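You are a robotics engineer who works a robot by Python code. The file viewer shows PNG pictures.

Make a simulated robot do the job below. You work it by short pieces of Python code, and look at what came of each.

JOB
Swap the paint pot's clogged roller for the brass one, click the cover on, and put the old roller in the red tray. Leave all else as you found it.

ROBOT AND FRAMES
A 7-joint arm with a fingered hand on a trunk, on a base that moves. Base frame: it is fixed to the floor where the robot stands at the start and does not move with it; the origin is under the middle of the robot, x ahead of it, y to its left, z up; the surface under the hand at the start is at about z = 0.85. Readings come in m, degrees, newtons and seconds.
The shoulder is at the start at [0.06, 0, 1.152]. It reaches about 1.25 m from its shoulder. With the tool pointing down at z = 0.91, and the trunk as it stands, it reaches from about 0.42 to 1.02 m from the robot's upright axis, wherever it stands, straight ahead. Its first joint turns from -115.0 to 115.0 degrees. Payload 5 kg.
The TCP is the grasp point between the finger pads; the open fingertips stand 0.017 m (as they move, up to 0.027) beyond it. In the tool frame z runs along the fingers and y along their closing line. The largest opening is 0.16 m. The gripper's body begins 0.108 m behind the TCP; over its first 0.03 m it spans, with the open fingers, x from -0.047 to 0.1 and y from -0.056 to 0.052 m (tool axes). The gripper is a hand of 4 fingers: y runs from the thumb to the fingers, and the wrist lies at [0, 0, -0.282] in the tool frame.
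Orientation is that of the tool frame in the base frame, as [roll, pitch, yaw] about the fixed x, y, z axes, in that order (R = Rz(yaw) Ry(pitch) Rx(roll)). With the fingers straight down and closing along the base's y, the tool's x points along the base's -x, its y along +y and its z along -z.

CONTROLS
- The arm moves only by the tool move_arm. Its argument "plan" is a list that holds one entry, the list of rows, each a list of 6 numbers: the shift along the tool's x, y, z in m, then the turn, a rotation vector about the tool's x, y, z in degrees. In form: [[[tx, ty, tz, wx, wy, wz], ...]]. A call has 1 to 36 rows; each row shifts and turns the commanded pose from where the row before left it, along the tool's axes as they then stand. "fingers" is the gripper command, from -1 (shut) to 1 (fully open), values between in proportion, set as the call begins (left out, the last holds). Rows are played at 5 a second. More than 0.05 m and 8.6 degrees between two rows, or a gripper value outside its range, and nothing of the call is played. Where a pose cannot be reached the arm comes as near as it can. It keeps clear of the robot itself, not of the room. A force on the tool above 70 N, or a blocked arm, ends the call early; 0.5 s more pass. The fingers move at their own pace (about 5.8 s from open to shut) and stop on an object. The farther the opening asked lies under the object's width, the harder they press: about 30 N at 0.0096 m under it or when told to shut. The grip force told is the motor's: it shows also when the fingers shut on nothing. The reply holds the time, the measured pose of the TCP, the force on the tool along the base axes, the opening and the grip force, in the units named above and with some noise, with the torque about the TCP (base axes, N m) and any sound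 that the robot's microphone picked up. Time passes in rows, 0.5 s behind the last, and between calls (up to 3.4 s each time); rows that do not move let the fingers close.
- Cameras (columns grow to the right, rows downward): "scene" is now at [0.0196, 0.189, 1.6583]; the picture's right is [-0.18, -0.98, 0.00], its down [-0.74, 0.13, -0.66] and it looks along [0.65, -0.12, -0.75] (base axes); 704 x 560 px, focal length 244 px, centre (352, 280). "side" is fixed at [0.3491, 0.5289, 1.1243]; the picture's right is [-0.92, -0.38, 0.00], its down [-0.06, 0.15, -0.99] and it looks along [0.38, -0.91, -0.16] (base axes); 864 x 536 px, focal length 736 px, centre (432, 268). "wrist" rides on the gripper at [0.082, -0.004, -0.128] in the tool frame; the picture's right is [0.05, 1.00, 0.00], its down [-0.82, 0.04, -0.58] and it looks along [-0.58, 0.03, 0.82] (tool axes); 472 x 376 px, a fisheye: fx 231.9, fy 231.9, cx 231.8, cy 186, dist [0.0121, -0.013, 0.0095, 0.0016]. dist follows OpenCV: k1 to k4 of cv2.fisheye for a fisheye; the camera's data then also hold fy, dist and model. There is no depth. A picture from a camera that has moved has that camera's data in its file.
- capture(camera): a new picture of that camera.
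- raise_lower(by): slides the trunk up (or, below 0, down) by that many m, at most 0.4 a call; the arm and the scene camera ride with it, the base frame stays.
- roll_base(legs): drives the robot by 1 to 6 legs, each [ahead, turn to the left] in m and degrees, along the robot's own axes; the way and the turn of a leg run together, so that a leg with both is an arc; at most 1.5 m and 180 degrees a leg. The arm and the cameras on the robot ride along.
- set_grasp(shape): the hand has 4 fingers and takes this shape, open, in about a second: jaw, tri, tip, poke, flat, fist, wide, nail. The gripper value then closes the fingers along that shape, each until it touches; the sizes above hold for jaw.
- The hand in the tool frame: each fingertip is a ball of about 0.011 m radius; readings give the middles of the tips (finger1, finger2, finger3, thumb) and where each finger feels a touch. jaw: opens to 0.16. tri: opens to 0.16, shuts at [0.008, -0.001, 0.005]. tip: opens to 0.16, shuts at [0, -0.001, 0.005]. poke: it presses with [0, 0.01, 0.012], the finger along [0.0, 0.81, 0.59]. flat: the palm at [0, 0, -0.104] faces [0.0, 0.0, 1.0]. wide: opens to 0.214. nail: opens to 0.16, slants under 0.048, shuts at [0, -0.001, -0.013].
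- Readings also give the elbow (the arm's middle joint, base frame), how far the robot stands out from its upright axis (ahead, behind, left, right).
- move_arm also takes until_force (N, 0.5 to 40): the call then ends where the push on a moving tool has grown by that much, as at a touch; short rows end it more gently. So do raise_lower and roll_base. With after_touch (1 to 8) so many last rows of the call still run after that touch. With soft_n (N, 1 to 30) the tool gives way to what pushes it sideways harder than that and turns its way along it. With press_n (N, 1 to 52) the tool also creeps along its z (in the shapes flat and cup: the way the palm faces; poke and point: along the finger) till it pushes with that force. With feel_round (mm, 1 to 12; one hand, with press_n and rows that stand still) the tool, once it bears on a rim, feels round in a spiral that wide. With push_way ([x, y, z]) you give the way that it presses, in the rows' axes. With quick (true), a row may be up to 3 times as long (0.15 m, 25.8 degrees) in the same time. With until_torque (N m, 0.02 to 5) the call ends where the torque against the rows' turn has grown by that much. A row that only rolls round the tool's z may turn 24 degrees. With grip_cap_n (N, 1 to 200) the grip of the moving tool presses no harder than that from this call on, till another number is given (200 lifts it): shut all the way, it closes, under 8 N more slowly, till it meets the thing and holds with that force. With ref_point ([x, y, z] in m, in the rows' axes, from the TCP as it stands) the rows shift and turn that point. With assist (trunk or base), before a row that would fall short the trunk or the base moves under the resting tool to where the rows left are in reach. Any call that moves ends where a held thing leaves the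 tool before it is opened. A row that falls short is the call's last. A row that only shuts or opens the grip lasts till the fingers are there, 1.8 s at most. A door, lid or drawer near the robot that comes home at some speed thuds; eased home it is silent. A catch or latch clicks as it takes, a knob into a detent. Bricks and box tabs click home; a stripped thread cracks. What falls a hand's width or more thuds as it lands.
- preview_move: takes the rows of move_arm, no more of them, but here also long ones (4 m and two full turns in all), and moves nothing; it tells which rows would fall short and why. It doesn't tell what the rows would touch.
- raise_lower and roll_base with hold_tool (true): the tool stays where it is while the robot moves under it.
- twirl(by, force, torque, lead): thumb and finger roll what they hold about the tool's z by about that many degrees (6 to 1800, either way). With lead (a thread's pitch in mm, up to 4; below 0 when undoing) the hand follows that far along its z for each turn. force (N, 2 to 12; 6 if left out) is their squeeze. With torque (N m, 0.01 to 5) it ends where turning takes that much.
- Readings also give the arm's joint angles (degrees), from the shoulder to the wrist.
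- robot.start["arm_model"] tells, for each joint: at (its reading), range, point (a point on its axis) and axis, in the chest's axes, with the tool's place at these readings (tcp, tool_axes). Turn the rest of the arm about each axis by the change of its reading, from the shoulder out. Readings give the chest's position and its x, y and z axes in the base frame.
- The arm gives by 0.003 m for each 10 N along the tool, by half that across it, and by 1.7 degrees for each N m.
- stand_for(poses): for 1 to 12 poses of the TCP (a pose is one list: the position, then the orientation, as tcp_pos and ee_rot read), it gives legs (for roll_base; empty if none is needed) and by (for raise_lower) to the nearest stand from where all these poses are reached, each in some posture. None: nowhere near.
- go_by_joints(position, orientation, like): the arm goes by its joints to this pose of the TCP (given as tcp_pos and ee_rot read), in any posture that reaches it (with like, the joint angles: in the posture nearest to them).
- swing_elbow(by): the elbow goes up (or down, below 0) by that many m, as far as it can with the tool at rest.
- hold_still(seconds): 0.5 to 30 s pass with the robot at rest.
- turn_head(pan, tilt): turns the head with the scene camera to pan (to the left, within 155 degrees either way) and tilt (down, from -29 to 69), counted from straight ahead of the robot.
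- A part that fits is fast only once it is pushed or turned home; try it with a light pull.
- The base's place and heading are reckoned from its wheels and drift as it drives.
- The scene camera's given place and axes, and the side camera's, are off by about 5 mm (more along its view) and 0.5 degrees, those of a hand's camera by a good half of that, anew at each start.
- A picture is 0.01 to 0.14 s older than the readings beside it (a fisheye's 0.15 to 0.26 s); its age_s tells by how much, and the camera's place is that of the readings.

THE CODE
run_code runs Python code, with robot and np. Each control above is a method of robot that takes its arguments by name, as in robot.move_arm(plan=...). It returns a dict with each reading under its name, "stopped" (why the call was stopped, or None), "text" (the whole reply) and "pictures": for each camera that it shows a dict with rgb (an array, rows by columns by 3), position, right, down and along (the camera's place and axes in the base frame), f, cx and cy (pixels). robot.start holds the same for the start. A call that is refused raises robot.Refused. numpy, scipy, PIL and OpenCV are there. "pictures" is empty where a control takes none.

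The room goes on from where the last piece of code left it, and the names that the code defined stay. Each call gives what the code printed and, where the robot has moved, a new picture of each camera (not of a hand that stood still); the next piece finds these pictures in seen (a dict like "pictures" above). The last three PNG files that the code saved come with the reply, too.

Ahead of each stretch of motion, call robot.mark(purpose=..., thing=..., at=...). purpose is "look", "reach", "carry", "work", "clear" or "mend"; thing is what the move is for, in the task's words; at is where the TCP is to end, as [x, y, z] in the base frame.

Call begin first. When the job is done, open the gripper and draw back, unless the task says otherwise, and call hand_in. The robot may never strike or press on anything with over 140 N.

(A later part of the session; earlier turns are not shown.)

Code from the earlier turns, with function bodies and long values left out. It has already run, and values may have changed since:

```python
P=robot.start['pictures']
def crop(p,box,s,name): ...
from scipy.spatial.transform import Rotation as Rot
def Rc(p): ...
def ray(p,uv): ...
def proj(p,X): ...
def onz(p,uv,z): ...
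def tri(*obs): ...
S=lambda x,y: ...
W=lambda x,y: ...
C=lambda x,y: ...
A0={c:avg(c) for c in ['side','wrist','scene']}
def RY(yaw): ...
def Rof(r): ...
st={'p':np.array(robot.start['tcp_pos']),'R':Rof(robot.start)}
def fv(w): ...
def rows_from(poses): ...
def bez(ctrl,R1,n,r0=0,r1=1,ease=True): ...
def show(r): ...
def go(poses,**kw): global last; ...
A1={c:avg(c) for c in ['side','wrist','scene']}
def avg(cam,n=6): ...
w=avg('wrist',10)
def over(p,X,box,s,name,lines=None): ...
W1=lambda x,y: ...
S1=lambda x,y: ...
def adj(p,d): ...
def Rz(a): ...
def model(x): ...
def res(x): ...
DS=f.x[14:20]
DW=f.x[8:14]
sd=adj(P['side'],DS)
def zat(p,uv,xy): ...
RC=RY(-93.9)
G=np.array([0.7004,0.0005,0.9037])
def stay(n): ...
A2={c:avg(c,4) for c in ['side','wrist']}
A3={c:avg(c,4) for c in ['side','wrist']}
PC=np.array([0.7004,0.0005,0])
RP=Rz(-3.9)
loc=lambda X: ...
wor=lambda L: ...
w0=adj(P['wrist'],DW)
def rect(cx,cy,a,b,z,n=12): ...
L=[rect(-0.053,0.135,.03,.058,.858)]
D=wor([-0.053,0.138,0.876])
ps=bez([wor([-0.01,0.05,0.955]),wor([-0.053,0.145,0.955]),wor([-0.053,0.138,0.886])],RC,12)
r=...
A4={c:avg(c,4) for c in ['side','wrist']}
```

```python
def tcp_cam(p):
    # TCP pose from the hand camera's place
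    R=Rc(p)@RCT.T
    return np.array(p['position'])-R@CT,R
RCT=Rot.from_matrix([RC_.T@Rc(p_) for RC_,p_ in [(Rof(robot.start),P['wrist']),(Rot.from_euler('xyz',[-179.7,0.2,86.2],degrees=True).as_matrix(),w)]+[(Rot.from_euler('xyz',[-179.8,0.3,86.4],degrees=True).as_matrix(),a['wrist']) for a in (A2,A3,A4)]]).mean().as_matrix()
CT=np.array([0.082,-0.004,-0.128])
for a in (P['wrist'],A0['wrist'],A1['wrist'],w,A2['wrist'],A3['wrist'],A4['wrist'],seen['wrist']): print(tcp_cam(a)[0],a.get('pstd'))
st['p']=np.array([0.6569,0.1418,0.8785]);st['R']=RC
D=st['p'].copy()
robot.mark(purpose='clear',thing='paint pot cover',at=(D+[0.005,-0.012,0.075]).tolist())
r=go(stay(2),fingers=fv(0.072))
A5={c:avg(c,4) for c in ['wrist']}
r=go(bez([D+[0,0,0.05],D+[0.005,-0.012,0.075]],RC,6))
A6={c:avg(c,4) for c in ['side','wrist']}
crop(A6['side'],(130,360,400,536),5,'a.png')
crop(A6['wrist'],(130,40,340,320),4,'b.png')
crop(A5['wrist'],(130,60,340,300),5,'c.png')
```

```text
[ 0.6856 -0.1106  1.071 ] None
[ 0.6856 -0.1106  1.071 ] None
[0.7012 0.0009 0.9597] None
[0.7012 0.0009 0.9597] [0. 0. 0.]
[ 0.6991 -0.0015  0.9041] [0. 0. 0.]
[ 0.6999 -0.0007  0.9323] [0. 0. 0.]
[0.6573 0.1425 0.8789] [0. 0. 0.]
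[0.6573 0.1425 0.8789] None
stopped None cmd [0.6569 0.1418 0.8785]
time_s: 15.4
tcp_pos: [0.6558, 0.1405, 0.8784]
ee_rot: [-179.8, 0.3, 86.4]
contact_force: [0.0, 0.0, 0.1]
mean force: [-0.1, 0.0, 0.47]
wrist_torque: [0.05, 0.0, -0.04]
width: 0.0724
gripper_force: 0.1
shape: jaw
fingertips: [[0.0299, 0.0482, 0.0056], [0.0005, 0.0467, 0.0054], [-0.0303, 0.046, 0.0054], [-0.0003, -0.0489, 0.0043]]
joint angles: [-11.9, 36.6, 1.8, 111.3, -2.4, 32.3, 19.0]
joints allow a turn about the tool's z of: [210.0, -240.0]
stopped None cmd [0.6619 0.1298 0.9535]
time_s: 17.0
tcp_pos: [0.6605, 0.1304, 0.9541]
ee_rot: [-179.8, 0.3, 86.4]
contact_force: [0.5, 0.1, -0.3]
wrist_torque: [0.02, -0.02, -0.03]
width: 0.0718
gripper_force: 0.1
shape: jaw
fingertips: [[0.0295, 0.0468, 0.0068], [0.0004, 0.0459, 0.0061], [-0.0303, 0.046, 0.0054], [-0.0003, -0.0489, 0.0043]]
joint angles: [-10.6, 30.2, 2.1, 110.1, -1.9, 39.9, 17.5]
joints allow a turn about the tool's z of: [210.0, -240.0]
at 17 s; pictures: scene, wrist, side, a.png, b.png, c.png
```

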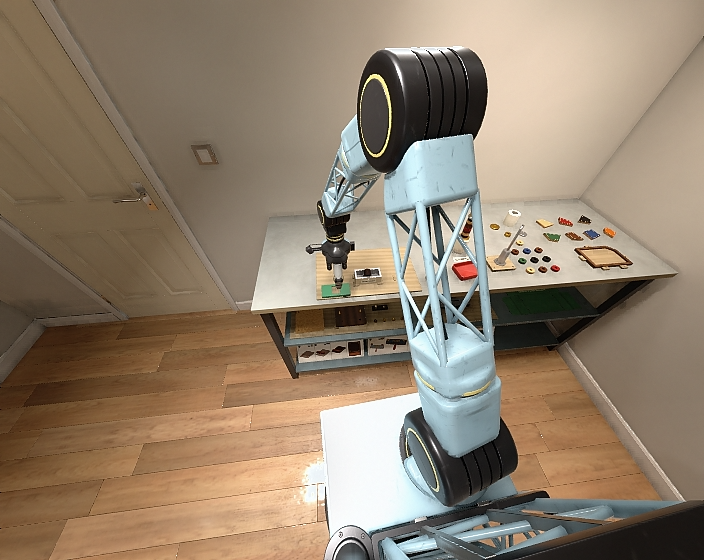

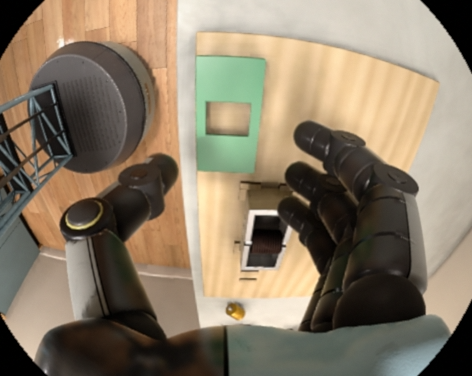

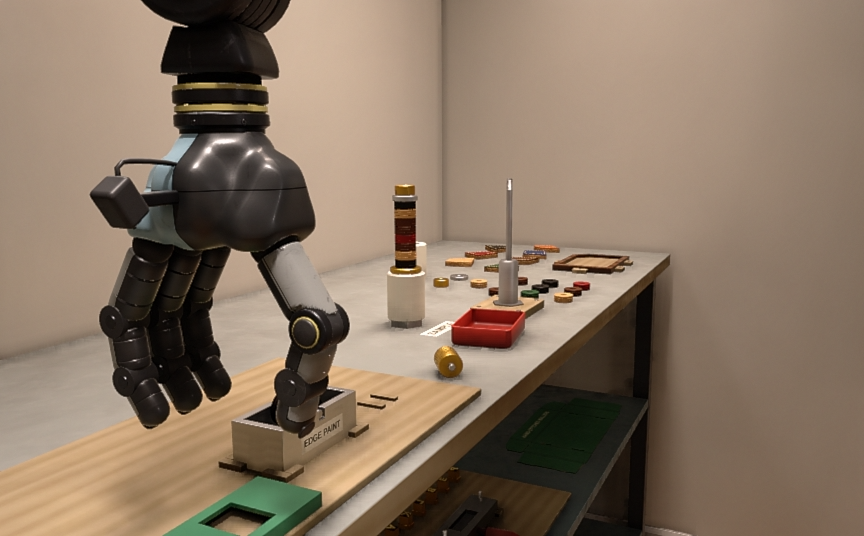

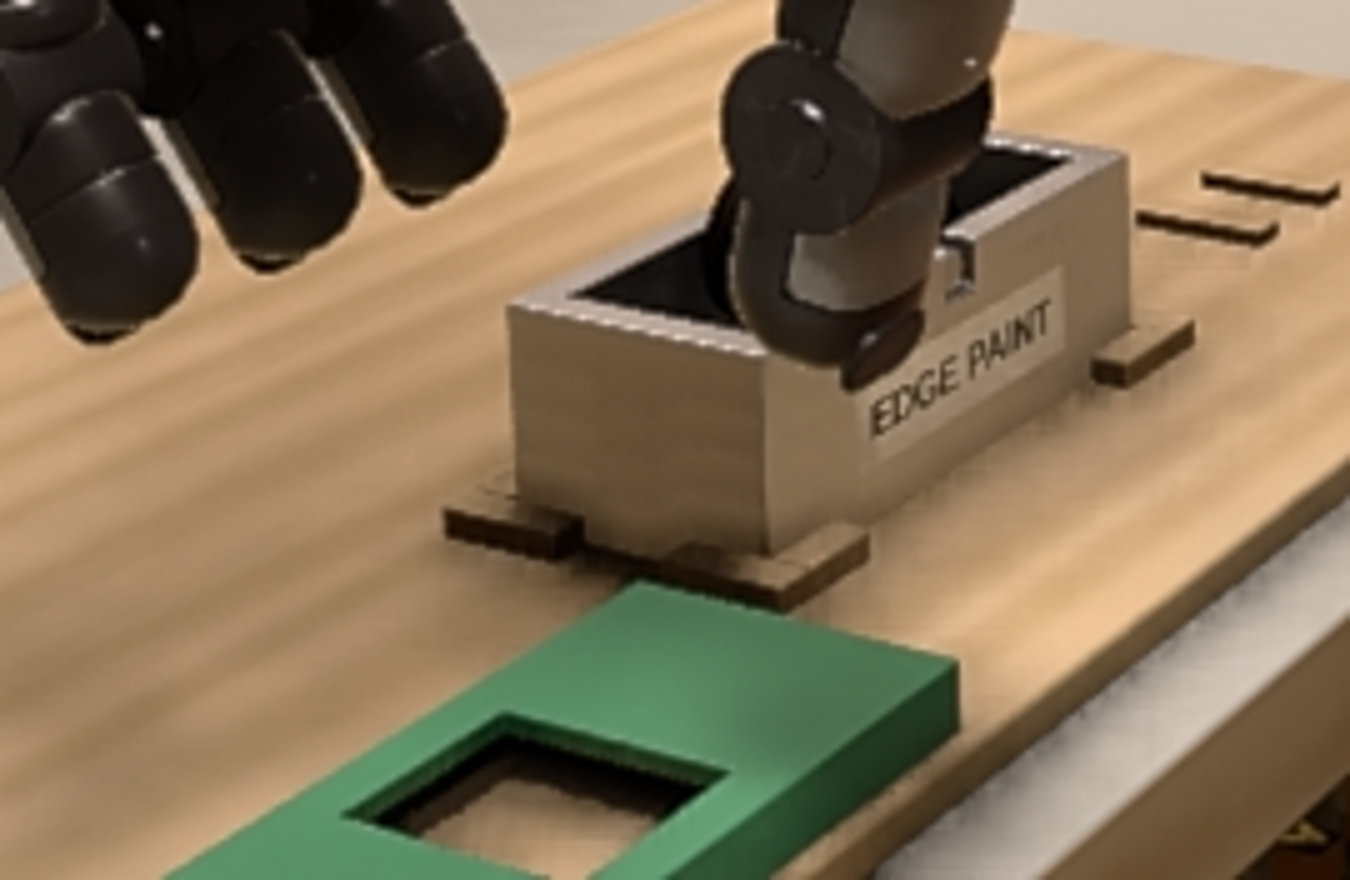

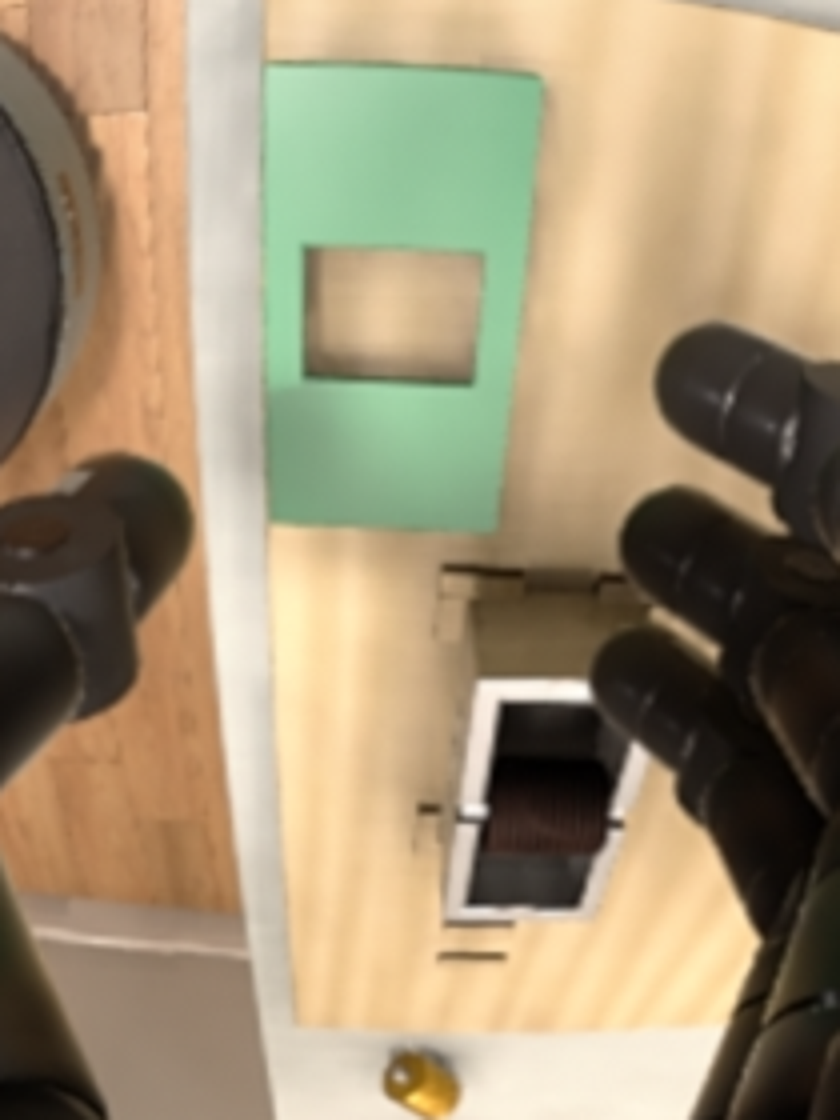

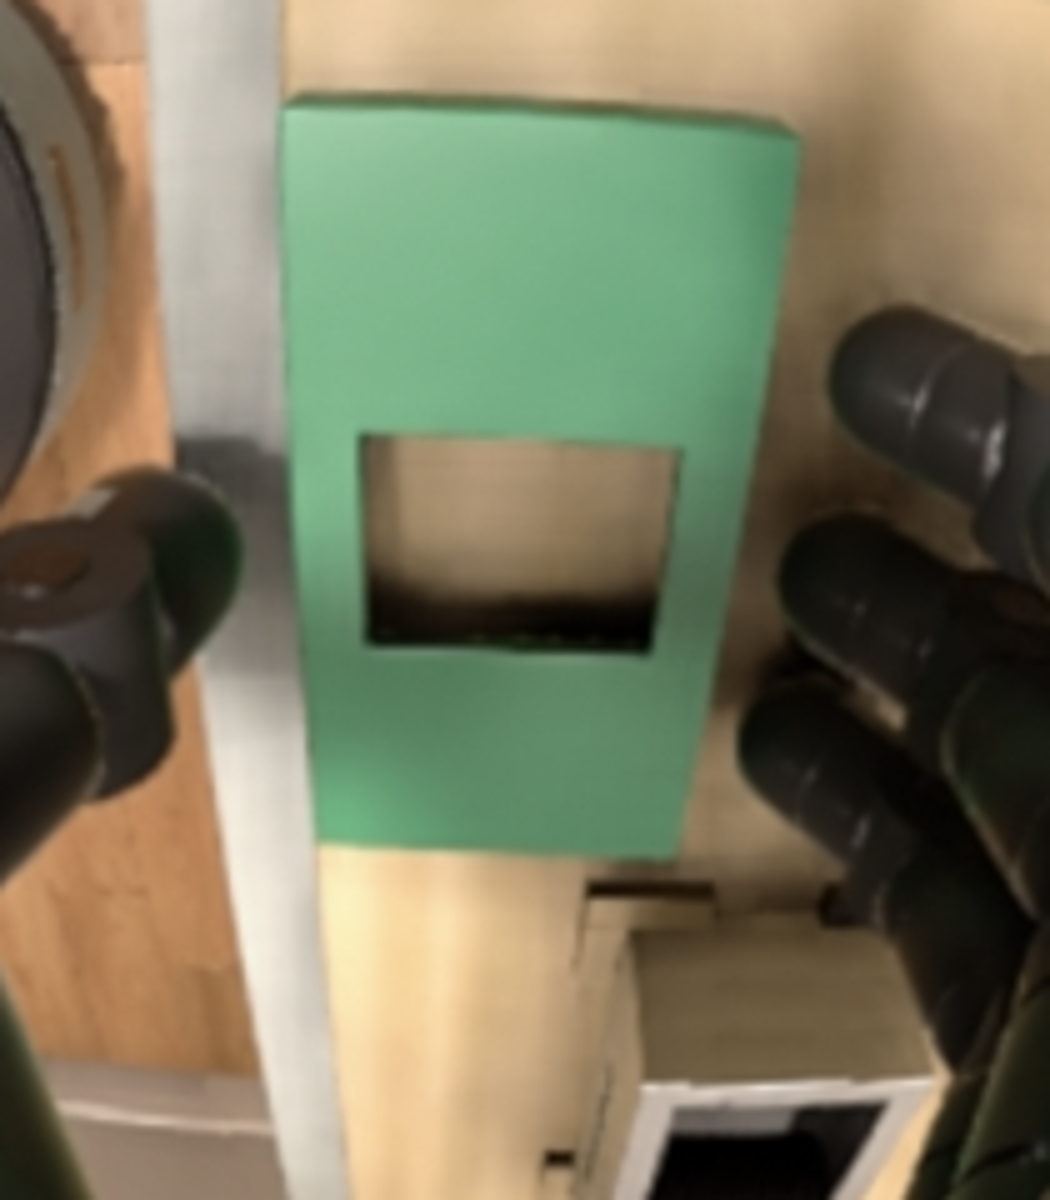

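```python
st['p']=st['p']+[-0.0008,-0.0006,-0.0002]
st['R']=Rot.from_euler('xyz',[-179.8,0.3,86.35],degrees=True).as_matrix()
RR=RY(-3.9)
robot.mark(purpose='reach',thing='clogged roller',at=wor([0,0,0.9005]).tolist())
r=robot.set_grasp(shape='tip');show(r)
r=go(bez([wor([-0.01,0.03,0.975]),wor([0,0,0.945])],RR,19,0,0.9),fingers=fv(0.046))
A7={c:avg(c,6) for c in ['side','wrist']}
print(tcp_cam(A7['wrist'])[0])
crop(A7['side'],(180,300,400,490),6,'a.png')
crop(A7['wrist'],(130,80,340,240),6,'b.png')
```

```text
time_s: 17.9
tcp_pos: [0.6604, 0.1306, 0.9538]
ee_rot: [-179.8, 0.3, 86.4]
contact_force: [0.2, 0.4, 1.2]
wrist_torque: [-0.01, -0.01, 0.0]
width: 0.1596
gripper_force: 0.1
shape: tip
fingertips: [[0.0299, 0.12, -0.0115], [0.0002, 0.0888, 0.0073], [-0.0305, 0.1182, -0.0093], [-0.0002, -0.0908, 0.005]]
joint angles: [-10.6, 30.2, 2.1, 110.1, -1.9, 39.9, 17.5]
stopped None cmd [0.7004 0.0005 0.945 ]
time_s: 22.2
tcp_pos: [0.6997, 0.0005, 0.9436]
ee_rot: [179.9, 0.1, 175.7]
contact_force: [-0.7, -0.3, -0.8]
wrist_torque: [0.01, 0.01, 0.01]
width: 0.0464
gripper_force: 0.1
shape: tip
fingertips: [[0.0306, 0.1254, -0.0147], [-0.0005, 0.0329, 0.0053], [-0.0299, 0.1211, -0.0129], [0.0, -0.0356, 0.0047]]
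joint angles: [17.7, 34.8, 23.0, 106.6, -19.2, 42.2, -69.7]
joints allow a turn about the tool's z of: [310.0, -140.0]
[ 0.7015 -0.0007  0.9453]
at 22 s; pictures: scene, wrist, side, a.png, b.png
```

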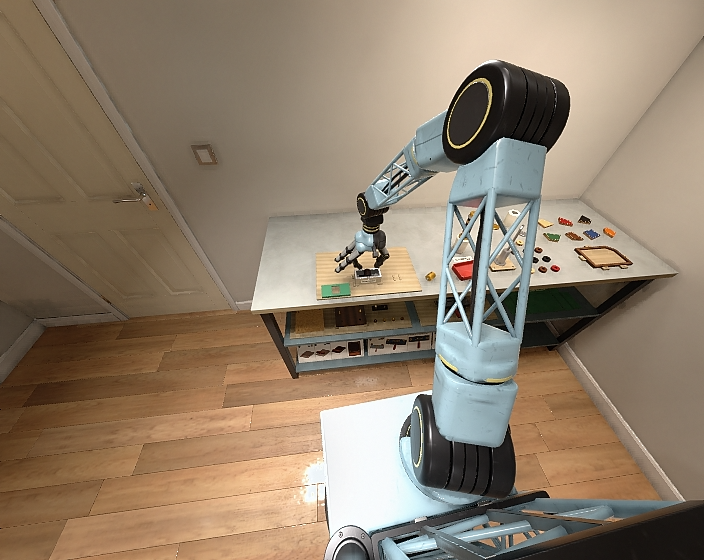

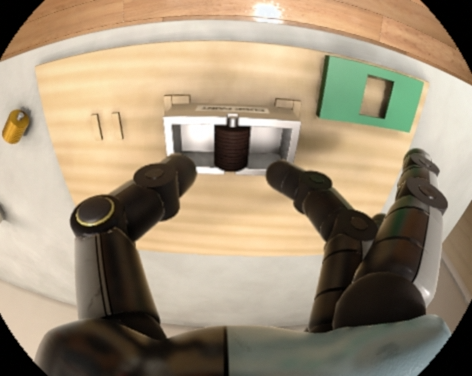

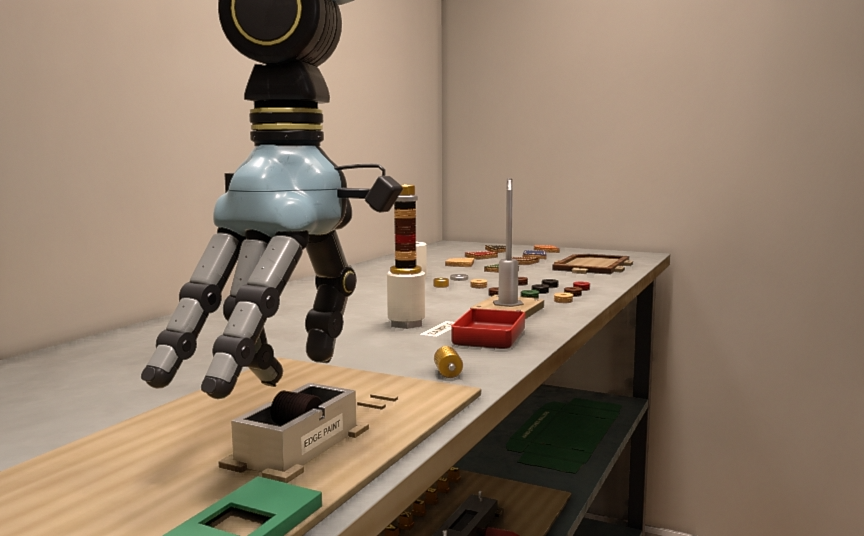

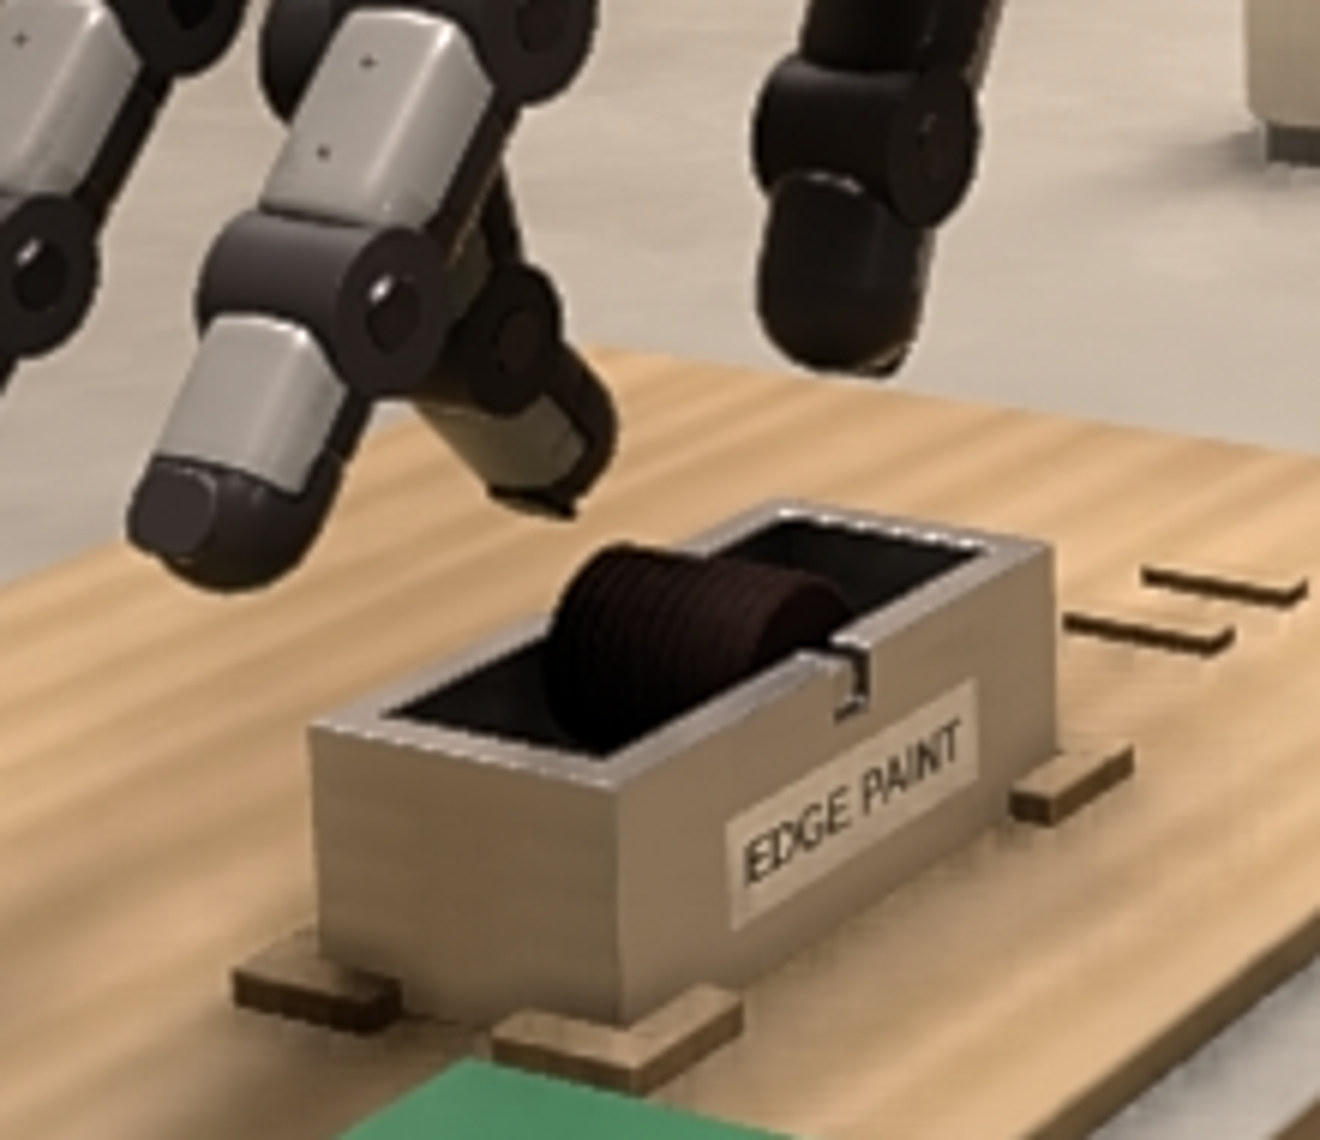

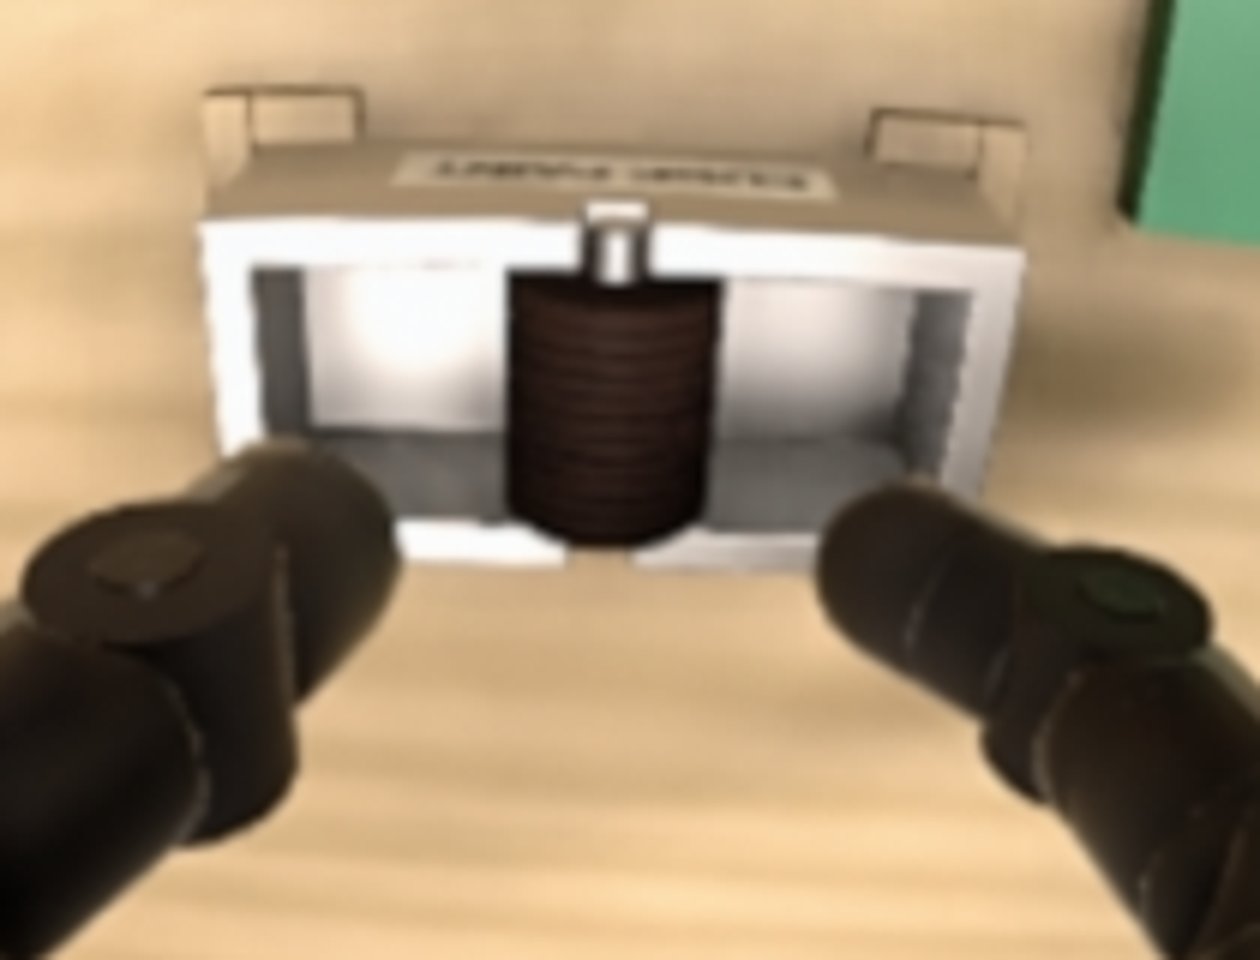

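```python
S7=lambda x,y:(180+x/6,300+y/6);W7=lambda x,y:(130+x/6,80+y/6)
def wcam(p,tcp,R):
    q=dict(p);q['position']=np.array(tcp)+R@CT;q['right'],q['down'],q['along']=(R@RCT).T;return adj(q,DW)
R7=tcp_cam(A7['wrist'])[1];print(Rot.from_matrix(R7).as_euler('xyz',degrees=True))
w7=wcam(A7['wrist'],[0.7005,0.0002,0.9447],R7);s7=adj(A7['side'],DS)
for k,a,b in [('nl',(617,790),(1024,248)),('nr',(1054,543),(198,223)),('inl',(606,757),(973,293)),('inr',(988,550),(251,267)),('slotL',(836,662),(652,229)),('slotR',(871,644),(580,227)),('sbL',(836,722),(648,203)),('sbR',(871,705),(585,202))]:
    X,e=tri((s7,S7(*a)),(w7,W7(*b)));print(k,loc(X),e,loc(onz(w7,W7(*b),0.901)))
for k,b in [('fsR',(563,564)),('fsL',(634,566)),('far in',(450,522)),('pinR',(598,250)),('pinL',(634,250))]: print(k,loc(onz(w7,W7(*b),0.901)))
for k,b in [('rR',(507,400)),('rL',(716,400)),('pin end',(616,218)),('pin root',(614,280))]: print(k,loc(onz(w7,W7(*b),0.895)))
for k,a in [('fl',(309,724)),('fr',(775,499)),('ifl',(380,716)),('ifr',(780,517))]: print(k,loc(onz(s7,S7(*a),0.901)))
def circ(c,ax,r,n=40):
    ax=np.array(ax,float);ax/=np.linalg.norm(ax);u=np.cross(ax,[0,0,1]);u/=np.linalg.norm(u);v=np.cross(ax,u);t=np.linspace(0,2*np.pi,n)
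    return np.array(c)+r*(np.outer(np.cos(t),u)+np.outer(np.sin(t),v))
def rollerL(c,ax,r=0.014,h=0.018,hp=0.0255,rp=0.003):
    c=np.array(c);ax=np.array(ax);return [circ(c+s*h*ax,ax,r) for s in(-1,1)]+[circ(c+s*hp*ax,ax,rp) for s in(-1,1)]
L=rollerL(wor([0,0,0.8945]),RP[:,0])+[rect(0,0,.026,.054,.901),rect(0,0,.02,.048,.901)]
over(s7,None,(220,370,370,480),8,'a.png',L);over(w7,None,(150,90,320,190),8,'b.png',L)
```

```text
[179.9316   0.2252 175.6121]
nl [-0.026   0.054   0.8992] [0.0001 0.0001] [-0.0265  0.0534  0.901 ]
nr [-0.0249 -0.0565  0.899 ] [0.0004 0.0004] [-0.0252 -0.0557  0.901 ]
inl [-0.0193  0.0476  0.9004] [0.0001 0.0001] [-0.0194  0.0474  0.901 ]
inr [-0.018  -0.0493  0.899 ] [0.0001 0.0001] [-0.0189 -0.0489  0.901 ]
slotL [-0.0257  0.0037  0.9002] [0.0006 0.0006] [-0.0254  0.0039  0.901 ]
slotR [-0.0254 -0.0056  0.8997] [0.0006 0.0006] [-0.0252 -0.0053  0.901 ]
sbL [-0.0258  0.0036  0.8909] [0.0001 0.0001] [-0.0289  0.0032  0.901 ]
sbR [-0.0257 -0.005   0.8905] [0.0004 0.0004] [-0.0287 -0.0048  0.901 ]
fsR [ 0.0264 -0.0061  0.901 ]
fsL [0.0263 0.0043 0.901 ]
far in [ 0.0199 -0.0226  0.901 ]
pinR [-0.0222 -0.0029  0.901 ]
pinL [-0.0224  0.0018  0.901 ]
rR [ 0.003  -0.0148  0.895 ]
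rL [0.0017 0.0147 0.895 ]
pin end [-0.0247 -0.0006  0.895 ]
pin root [-0.0158 -0.0005  0.895 ]
fl [0.0242 0.057  0.901 ]
fr [ 0.023  -0.0504  0.901 ]
ifl [0.0174 0.0504 0.901 ]
ifr [ 0.0171 -0.0434  0.901 ]
at 22 s; pictures: a.png, b.png
```

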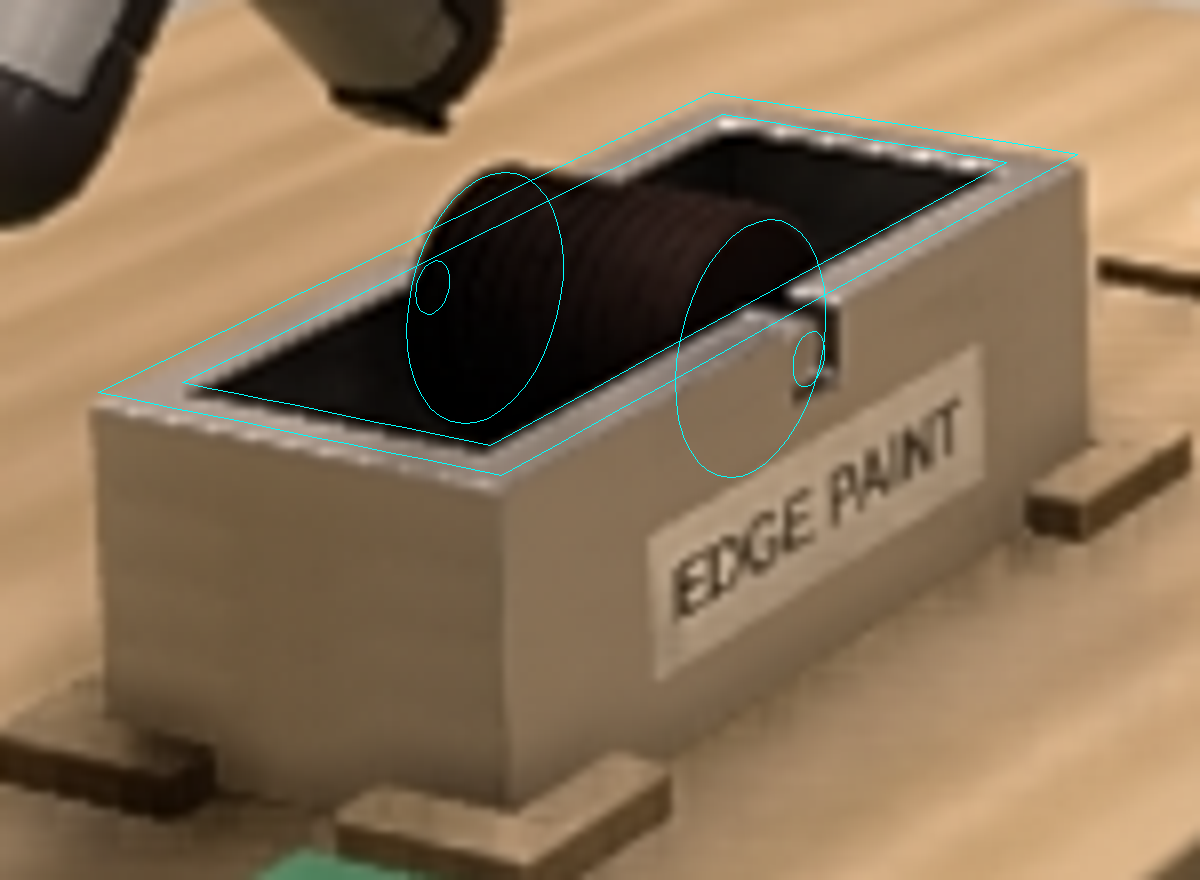

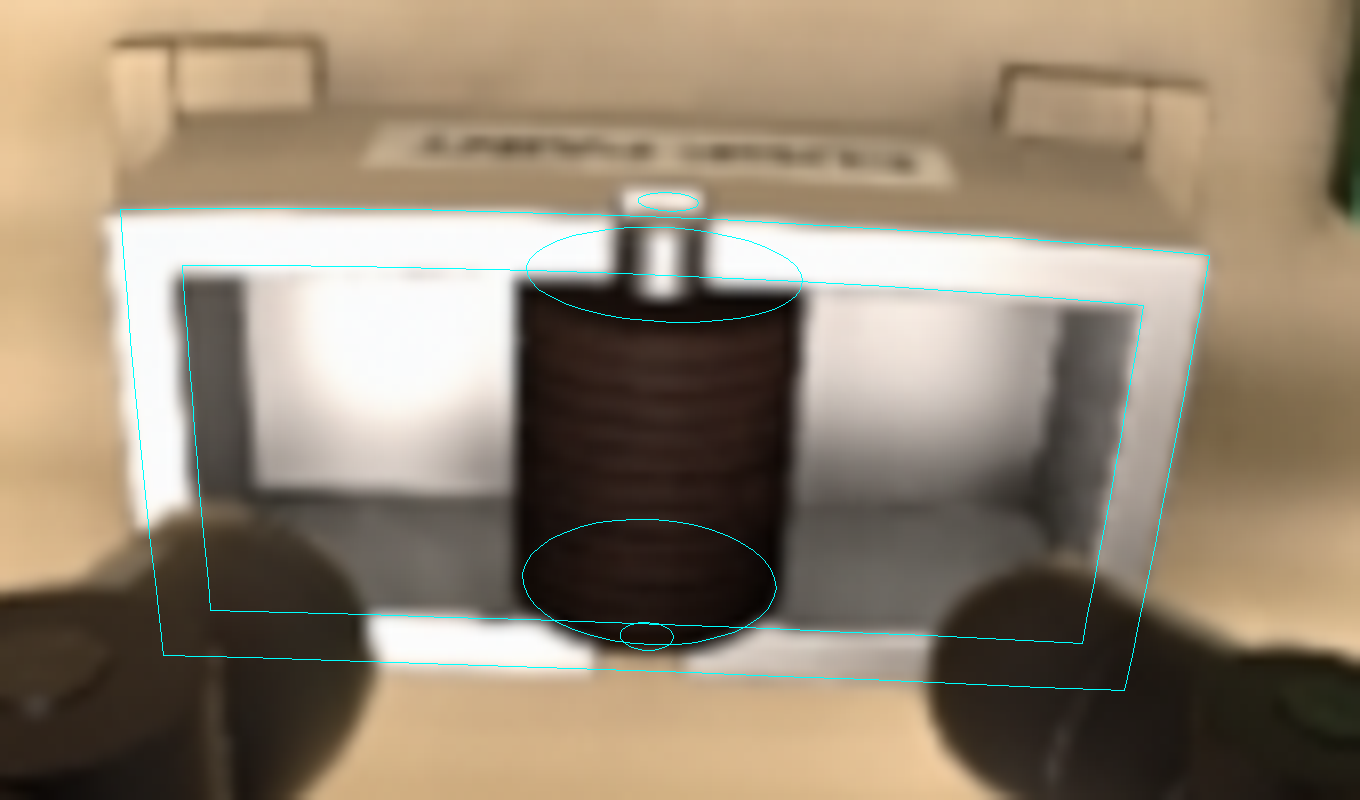

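```python
st['p']=np.array([0.7005,0.0002,0.9447]);st['R']=Rot.from_euler('xyz',[179.92,0.15,175.66],degrees=True).as_matrix()
RR=RY(-3.8)
GR=wor([0.0003,-0.0007,0.8993])
r=go([(GR+[0,0,z],RR) for z in [.038,.028,.02]],fingers=fv(0.0355))
r=go([(GR+[0,0,z],RR) for z in [.015,.01,.006,.003,0]],until_force=3)
A8={c:avg(c,4) for c in ['side','wrist']}
crop(A8['side'],(180,320,400,490),6,'a.png')
crop(A8['wrist'],(130,100,340,260),6,'b.png')
```

```text
stopped None cmd [ 0.7007 -0.0002  0.9193]
time_s: 23.3
tcp_pos: [0.701, -0.0007, 0.9174]
ee_rot: [179.9, 0.1, 176.3]
contact_force: [0.2, -0.1, 0.6]
wrist_torque: [-0.01, 0.04, 0.01]
width: 0.0336
gripper_force: 0.1
shape: tip
fingertips: [[0.0294, 0.1249, -0.015], [-0.0003, 0.0286, 0.0071], [-0.0302, 0.1217, -0.0119], [-0.0001, -0.0305, 0.004]]
joint angles: [17.0, 37.0, 22.1, 107.0, -20.5, 39.8, -69.5]
joints allow a turn about the tool's z of: [310.0, -140.0]
stopped None cmd [ 0.7007 -0.0002  0.8993]
time_s: 24.7
tcp_pos: [0.6992, -0.0003, 0.8992]
ee_rot: [179.8, 0.2, 176.4]
contact_force: [0.9, -1.0, 1.3]
wrist_torque: [0.07, -0.01, 0.03]
width: 0.0345
gripper_force: 0.1
shape: tip
fingertips: [[0.0293, 0.1249, -0.015], [-0.0001, 0.0263, 0.0065], [-0.0306, 0.1246, -0.0153], [-0.0003, -0.0306, 0.0037]]
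touch: [-, [-0.0001, 0.0484, 0.0004], -, -]
joint angles: [16.5, 38.4, 21.4, 107.2, -21.3, 38.1, -68.9]
joints allow a turn about the tool's z of: [310.0, -140.0]
at 25 s; pictures: scene, wrist, side, a.png, b.png
```

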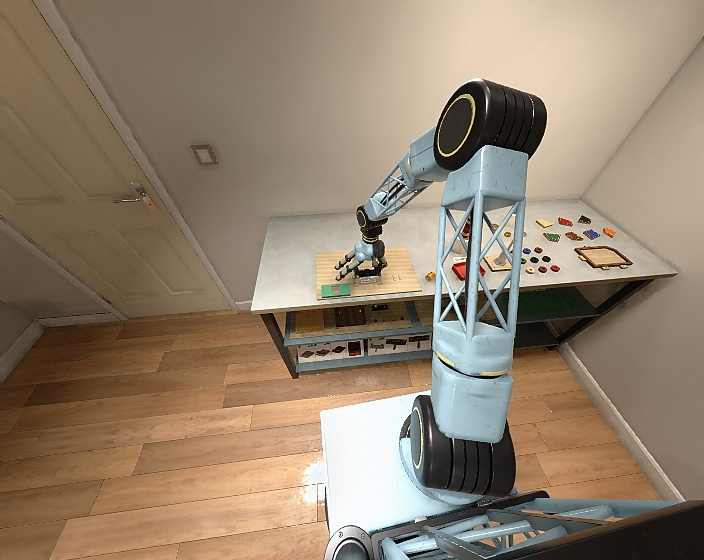

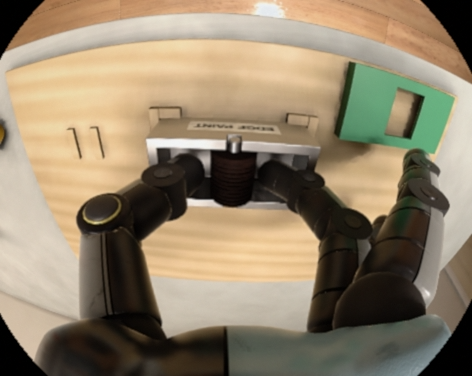

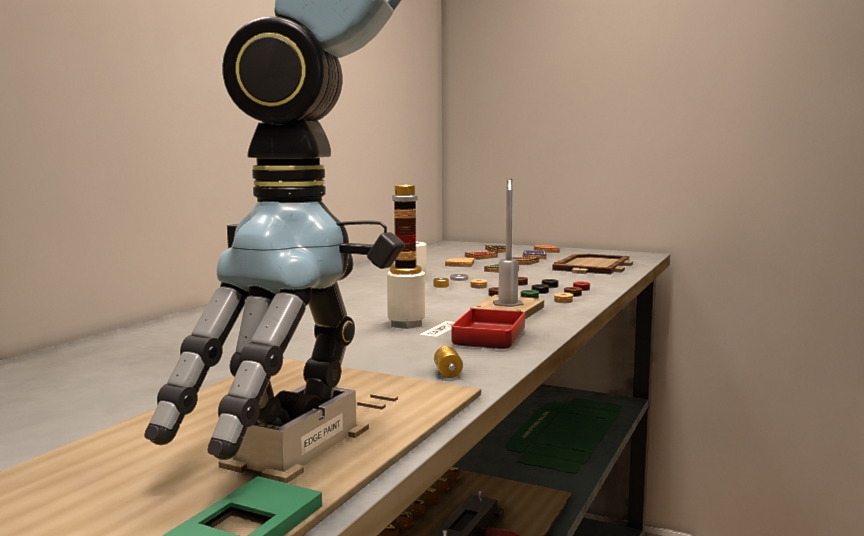

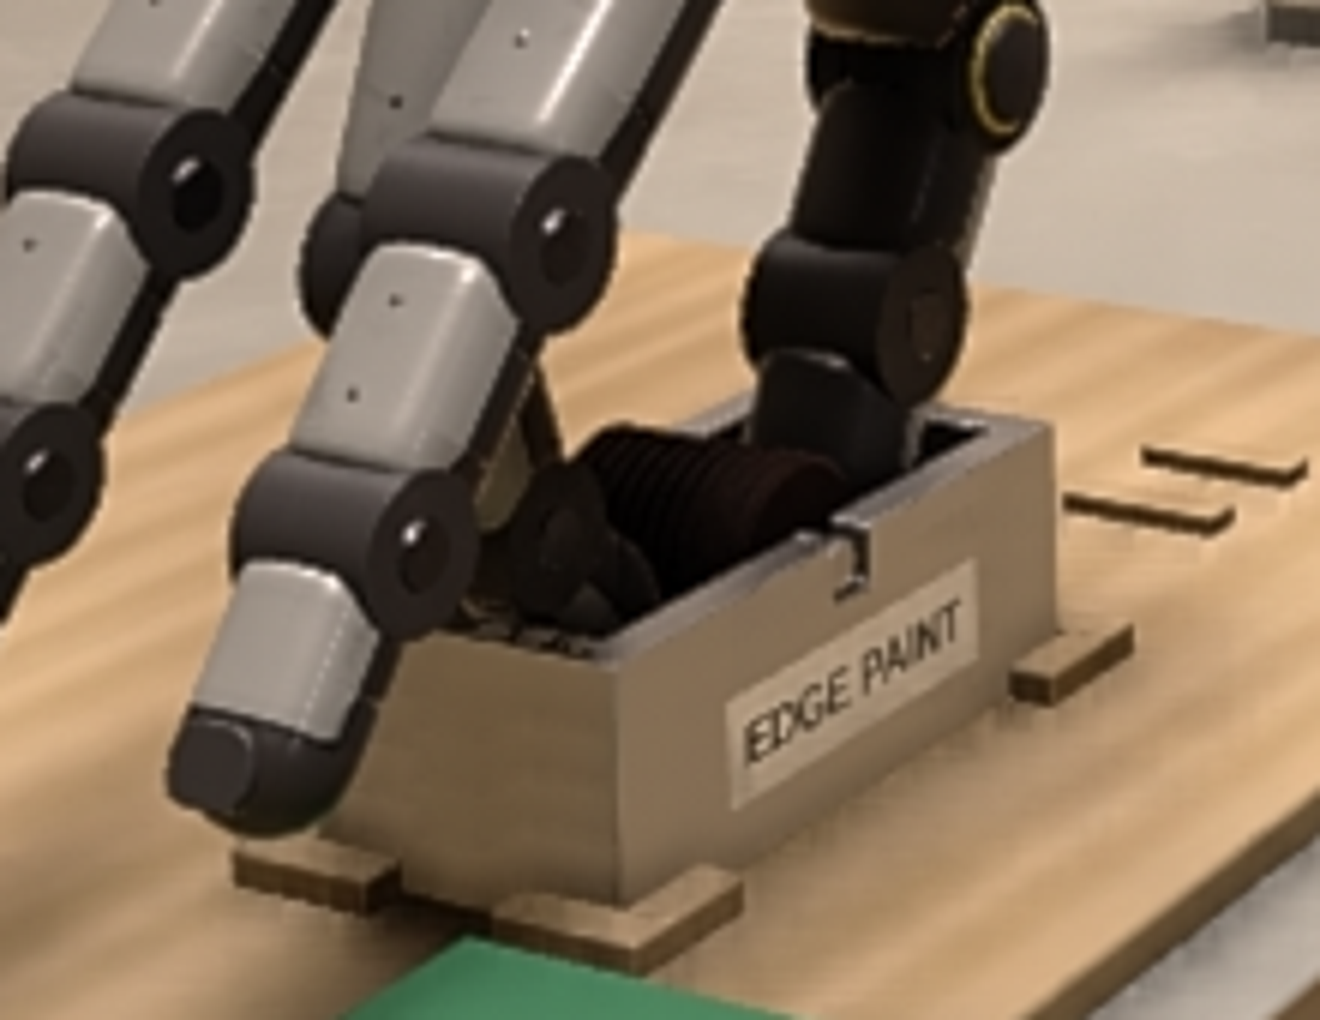

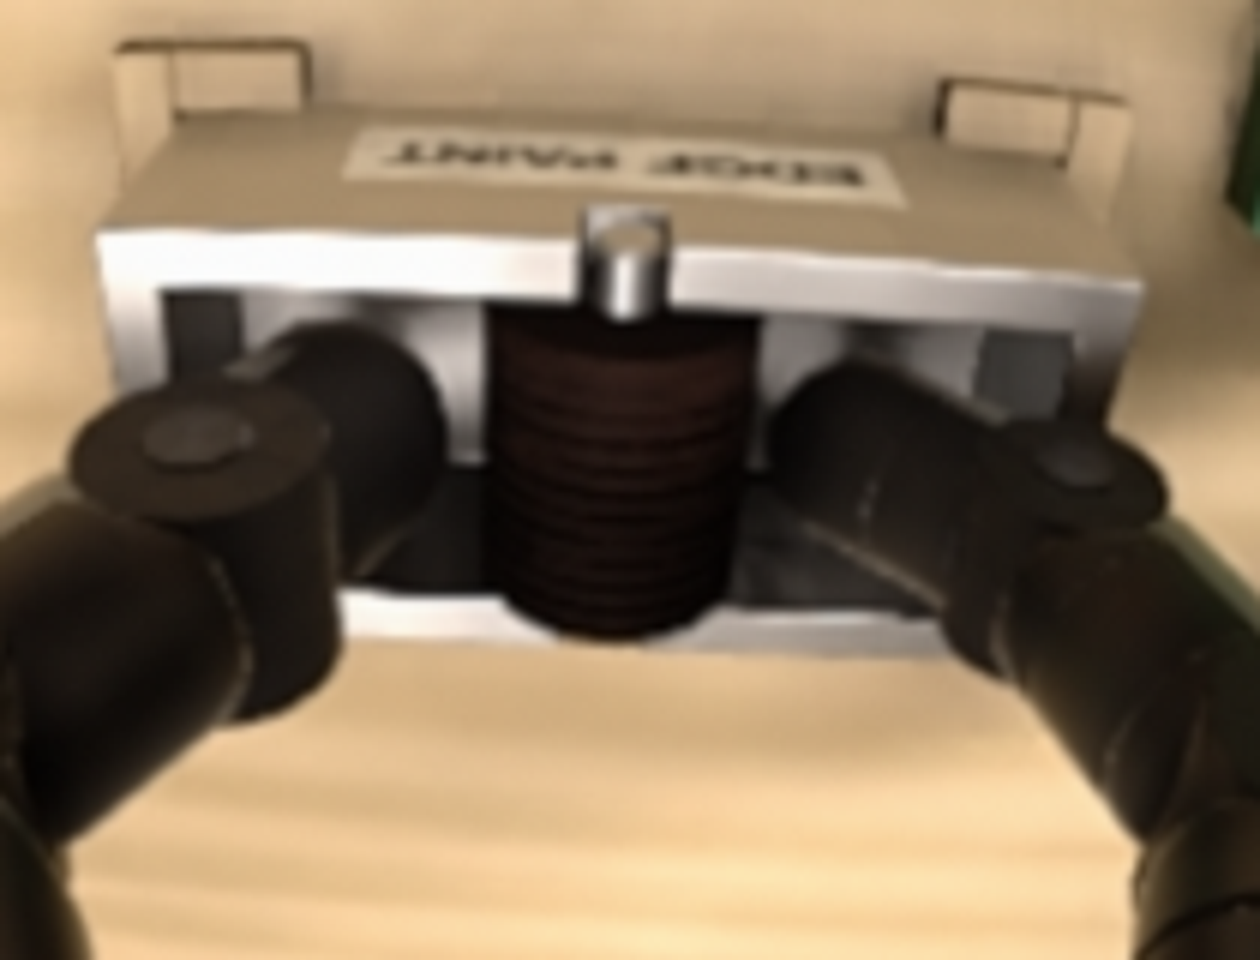

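```python
r=go(stay(3),fingers=-1,grip_cap_n=12)
A9={c:avg(c,6) for c in ['side','wrist']}
robot.mark(purpose='carry',thing='clogged roller',at=(GR+[0,0,0.045]).tolist())
r=go([(GR+[0,0,z],RR) for z in [.003,.008,.013,.018,.023]],until_force=8)
if not r['stopped']: r=go([(GR+[0,0,z],RR) for z in [.034,.045]])
A10={c:avg(c,6) for c in ['side','wrist']}
crop(A9['wrist'],(130,100,340,260),6,'a.png')
crop(A10['wrist'],(130,100,340,260),6,'b.png')
crop(A10['side'],(180,300,400,470),6,'c.png')
Wt=lambda x,y:(x/8,50+y/8);St=lambda x,y:(400+x/8,280+y/8)
T=[tri((w0,Wt(*a)),(sd,St(*b))) for a,b in [((433,197),(882,408)),((520,560),(413,368)),((208,640),(565,226)),((108,325),(1000,252))]]
for t in T: print(t)
print('pin',tri((w0,Wt(1085,228)),(sd,St(415,697))))
```

```text
stopped None cmd [ 0.7007 -0.0002  0.8993]
time_s: 26.4
tcp_pos: [0.6996, 0.0011, 0.898]
ee_rot: [179.9, 0.1, 176.3]
contact_force: [0.2, 0.7, 0.4]
mean force: [-0.29, -0.17, 0.2]
wrist_torque: [0.04, -0.04, 0.02]
width: 0.026
gripper_force: 12.6
shape: tip
fingertips: [[0.0299, 0.1029, 0.0009], [-0.0001, 0.023, 0.0058], [-0.0299, 0.1063, -0.0001], [0.0004, -0.0254, 0.0036]]
touch: [-, [0.0002, 0.0146, 0.0061], -, [0.0, -0.0153, 0.0038]]
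joint angles: [16.3, 38.5, 21.2, 107.2, -21.4, 38.0, -68.8]
joints allow a turn about the tool's z of: [310.0, -140.0]
stopped None cmd [ 0.7007 -0.0002  0.9223]
time_s: 27.9
tcp_pos: [0.7002, 0.0, 0.9232]
ee_rot: [179.9, 0.1, 176.3]
contact_force: [0.4, 1.3, -1.7]
wrist_torque: [-0.02, 0.0, -0.03]
width: 0.026
gripper_force: 12.5
shape: tip
fingertips: [[0.0293, 0.0984, 0.0038], [-0.0001, 0.023, 0.0058], [-0.0297, 0.0943, 0.0049], [0.0004, -0.0254, 0.0036]]
touch: [-, [0.0007, 0.015, 0.0058], -, [0.0002, -0.0151, 0.0039]]
joint angles: [17.1, 36.6, 22.2, 106.9, -20.3, 40.2, -69.6]
joints allow a turn about the tool's z of: [310.0, -140.0]
stopped None cmd [ 0.7007 -0.0002  0.9443]
time_s: 28.7
tcp_pos: [0.6996, 0.0013, 0.944]
ee_rot: [179.9, 0.2, 176.6]
contact_force: [-0.5, -0.2, -1.5]
wrist_torque: [0.01, 0.02, -0.01]
width: 0.026
gripper_force: 11.7
shape: tip
fingertips: [[0.0293, 0.0984, 0.0038], [-0.0001, 0.023, 0.0058], [-0.0297, 0.0943, 0.0049], [0.0004, -0.0254, 0.0036]]
touch: [-, [-0.0008, 0.0144, 0.0051], -, [0.0003, -0.0148, 0.0039]]
joint angles: [17.7, 34.8, 23.1, 106.7, -19.4, 42.1, -70.3]
joints allow a turn about the tool's z of: [310.0, -140.0]
(array([ 0.6253, -0.4031,  0.8758]), array([0.0014, 0.0014]))
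(array([ 0.7069, -0.3959,  0.8772]), array([0.001, 0.001]))
(array([ 0.7188, -0.5096,  0.8771]), array([0.0006, 0.0006]))
(array([ 0.6363, -0.5184,  0.8768]), array([0.0012, 0.0012]))
pin (array([ 0.6521, -0.2551,  0.8654]), array([0.0004, 0.0004]))
at 29 s; pictures: scene, wrist, side, a.png, b.png, c.png
```

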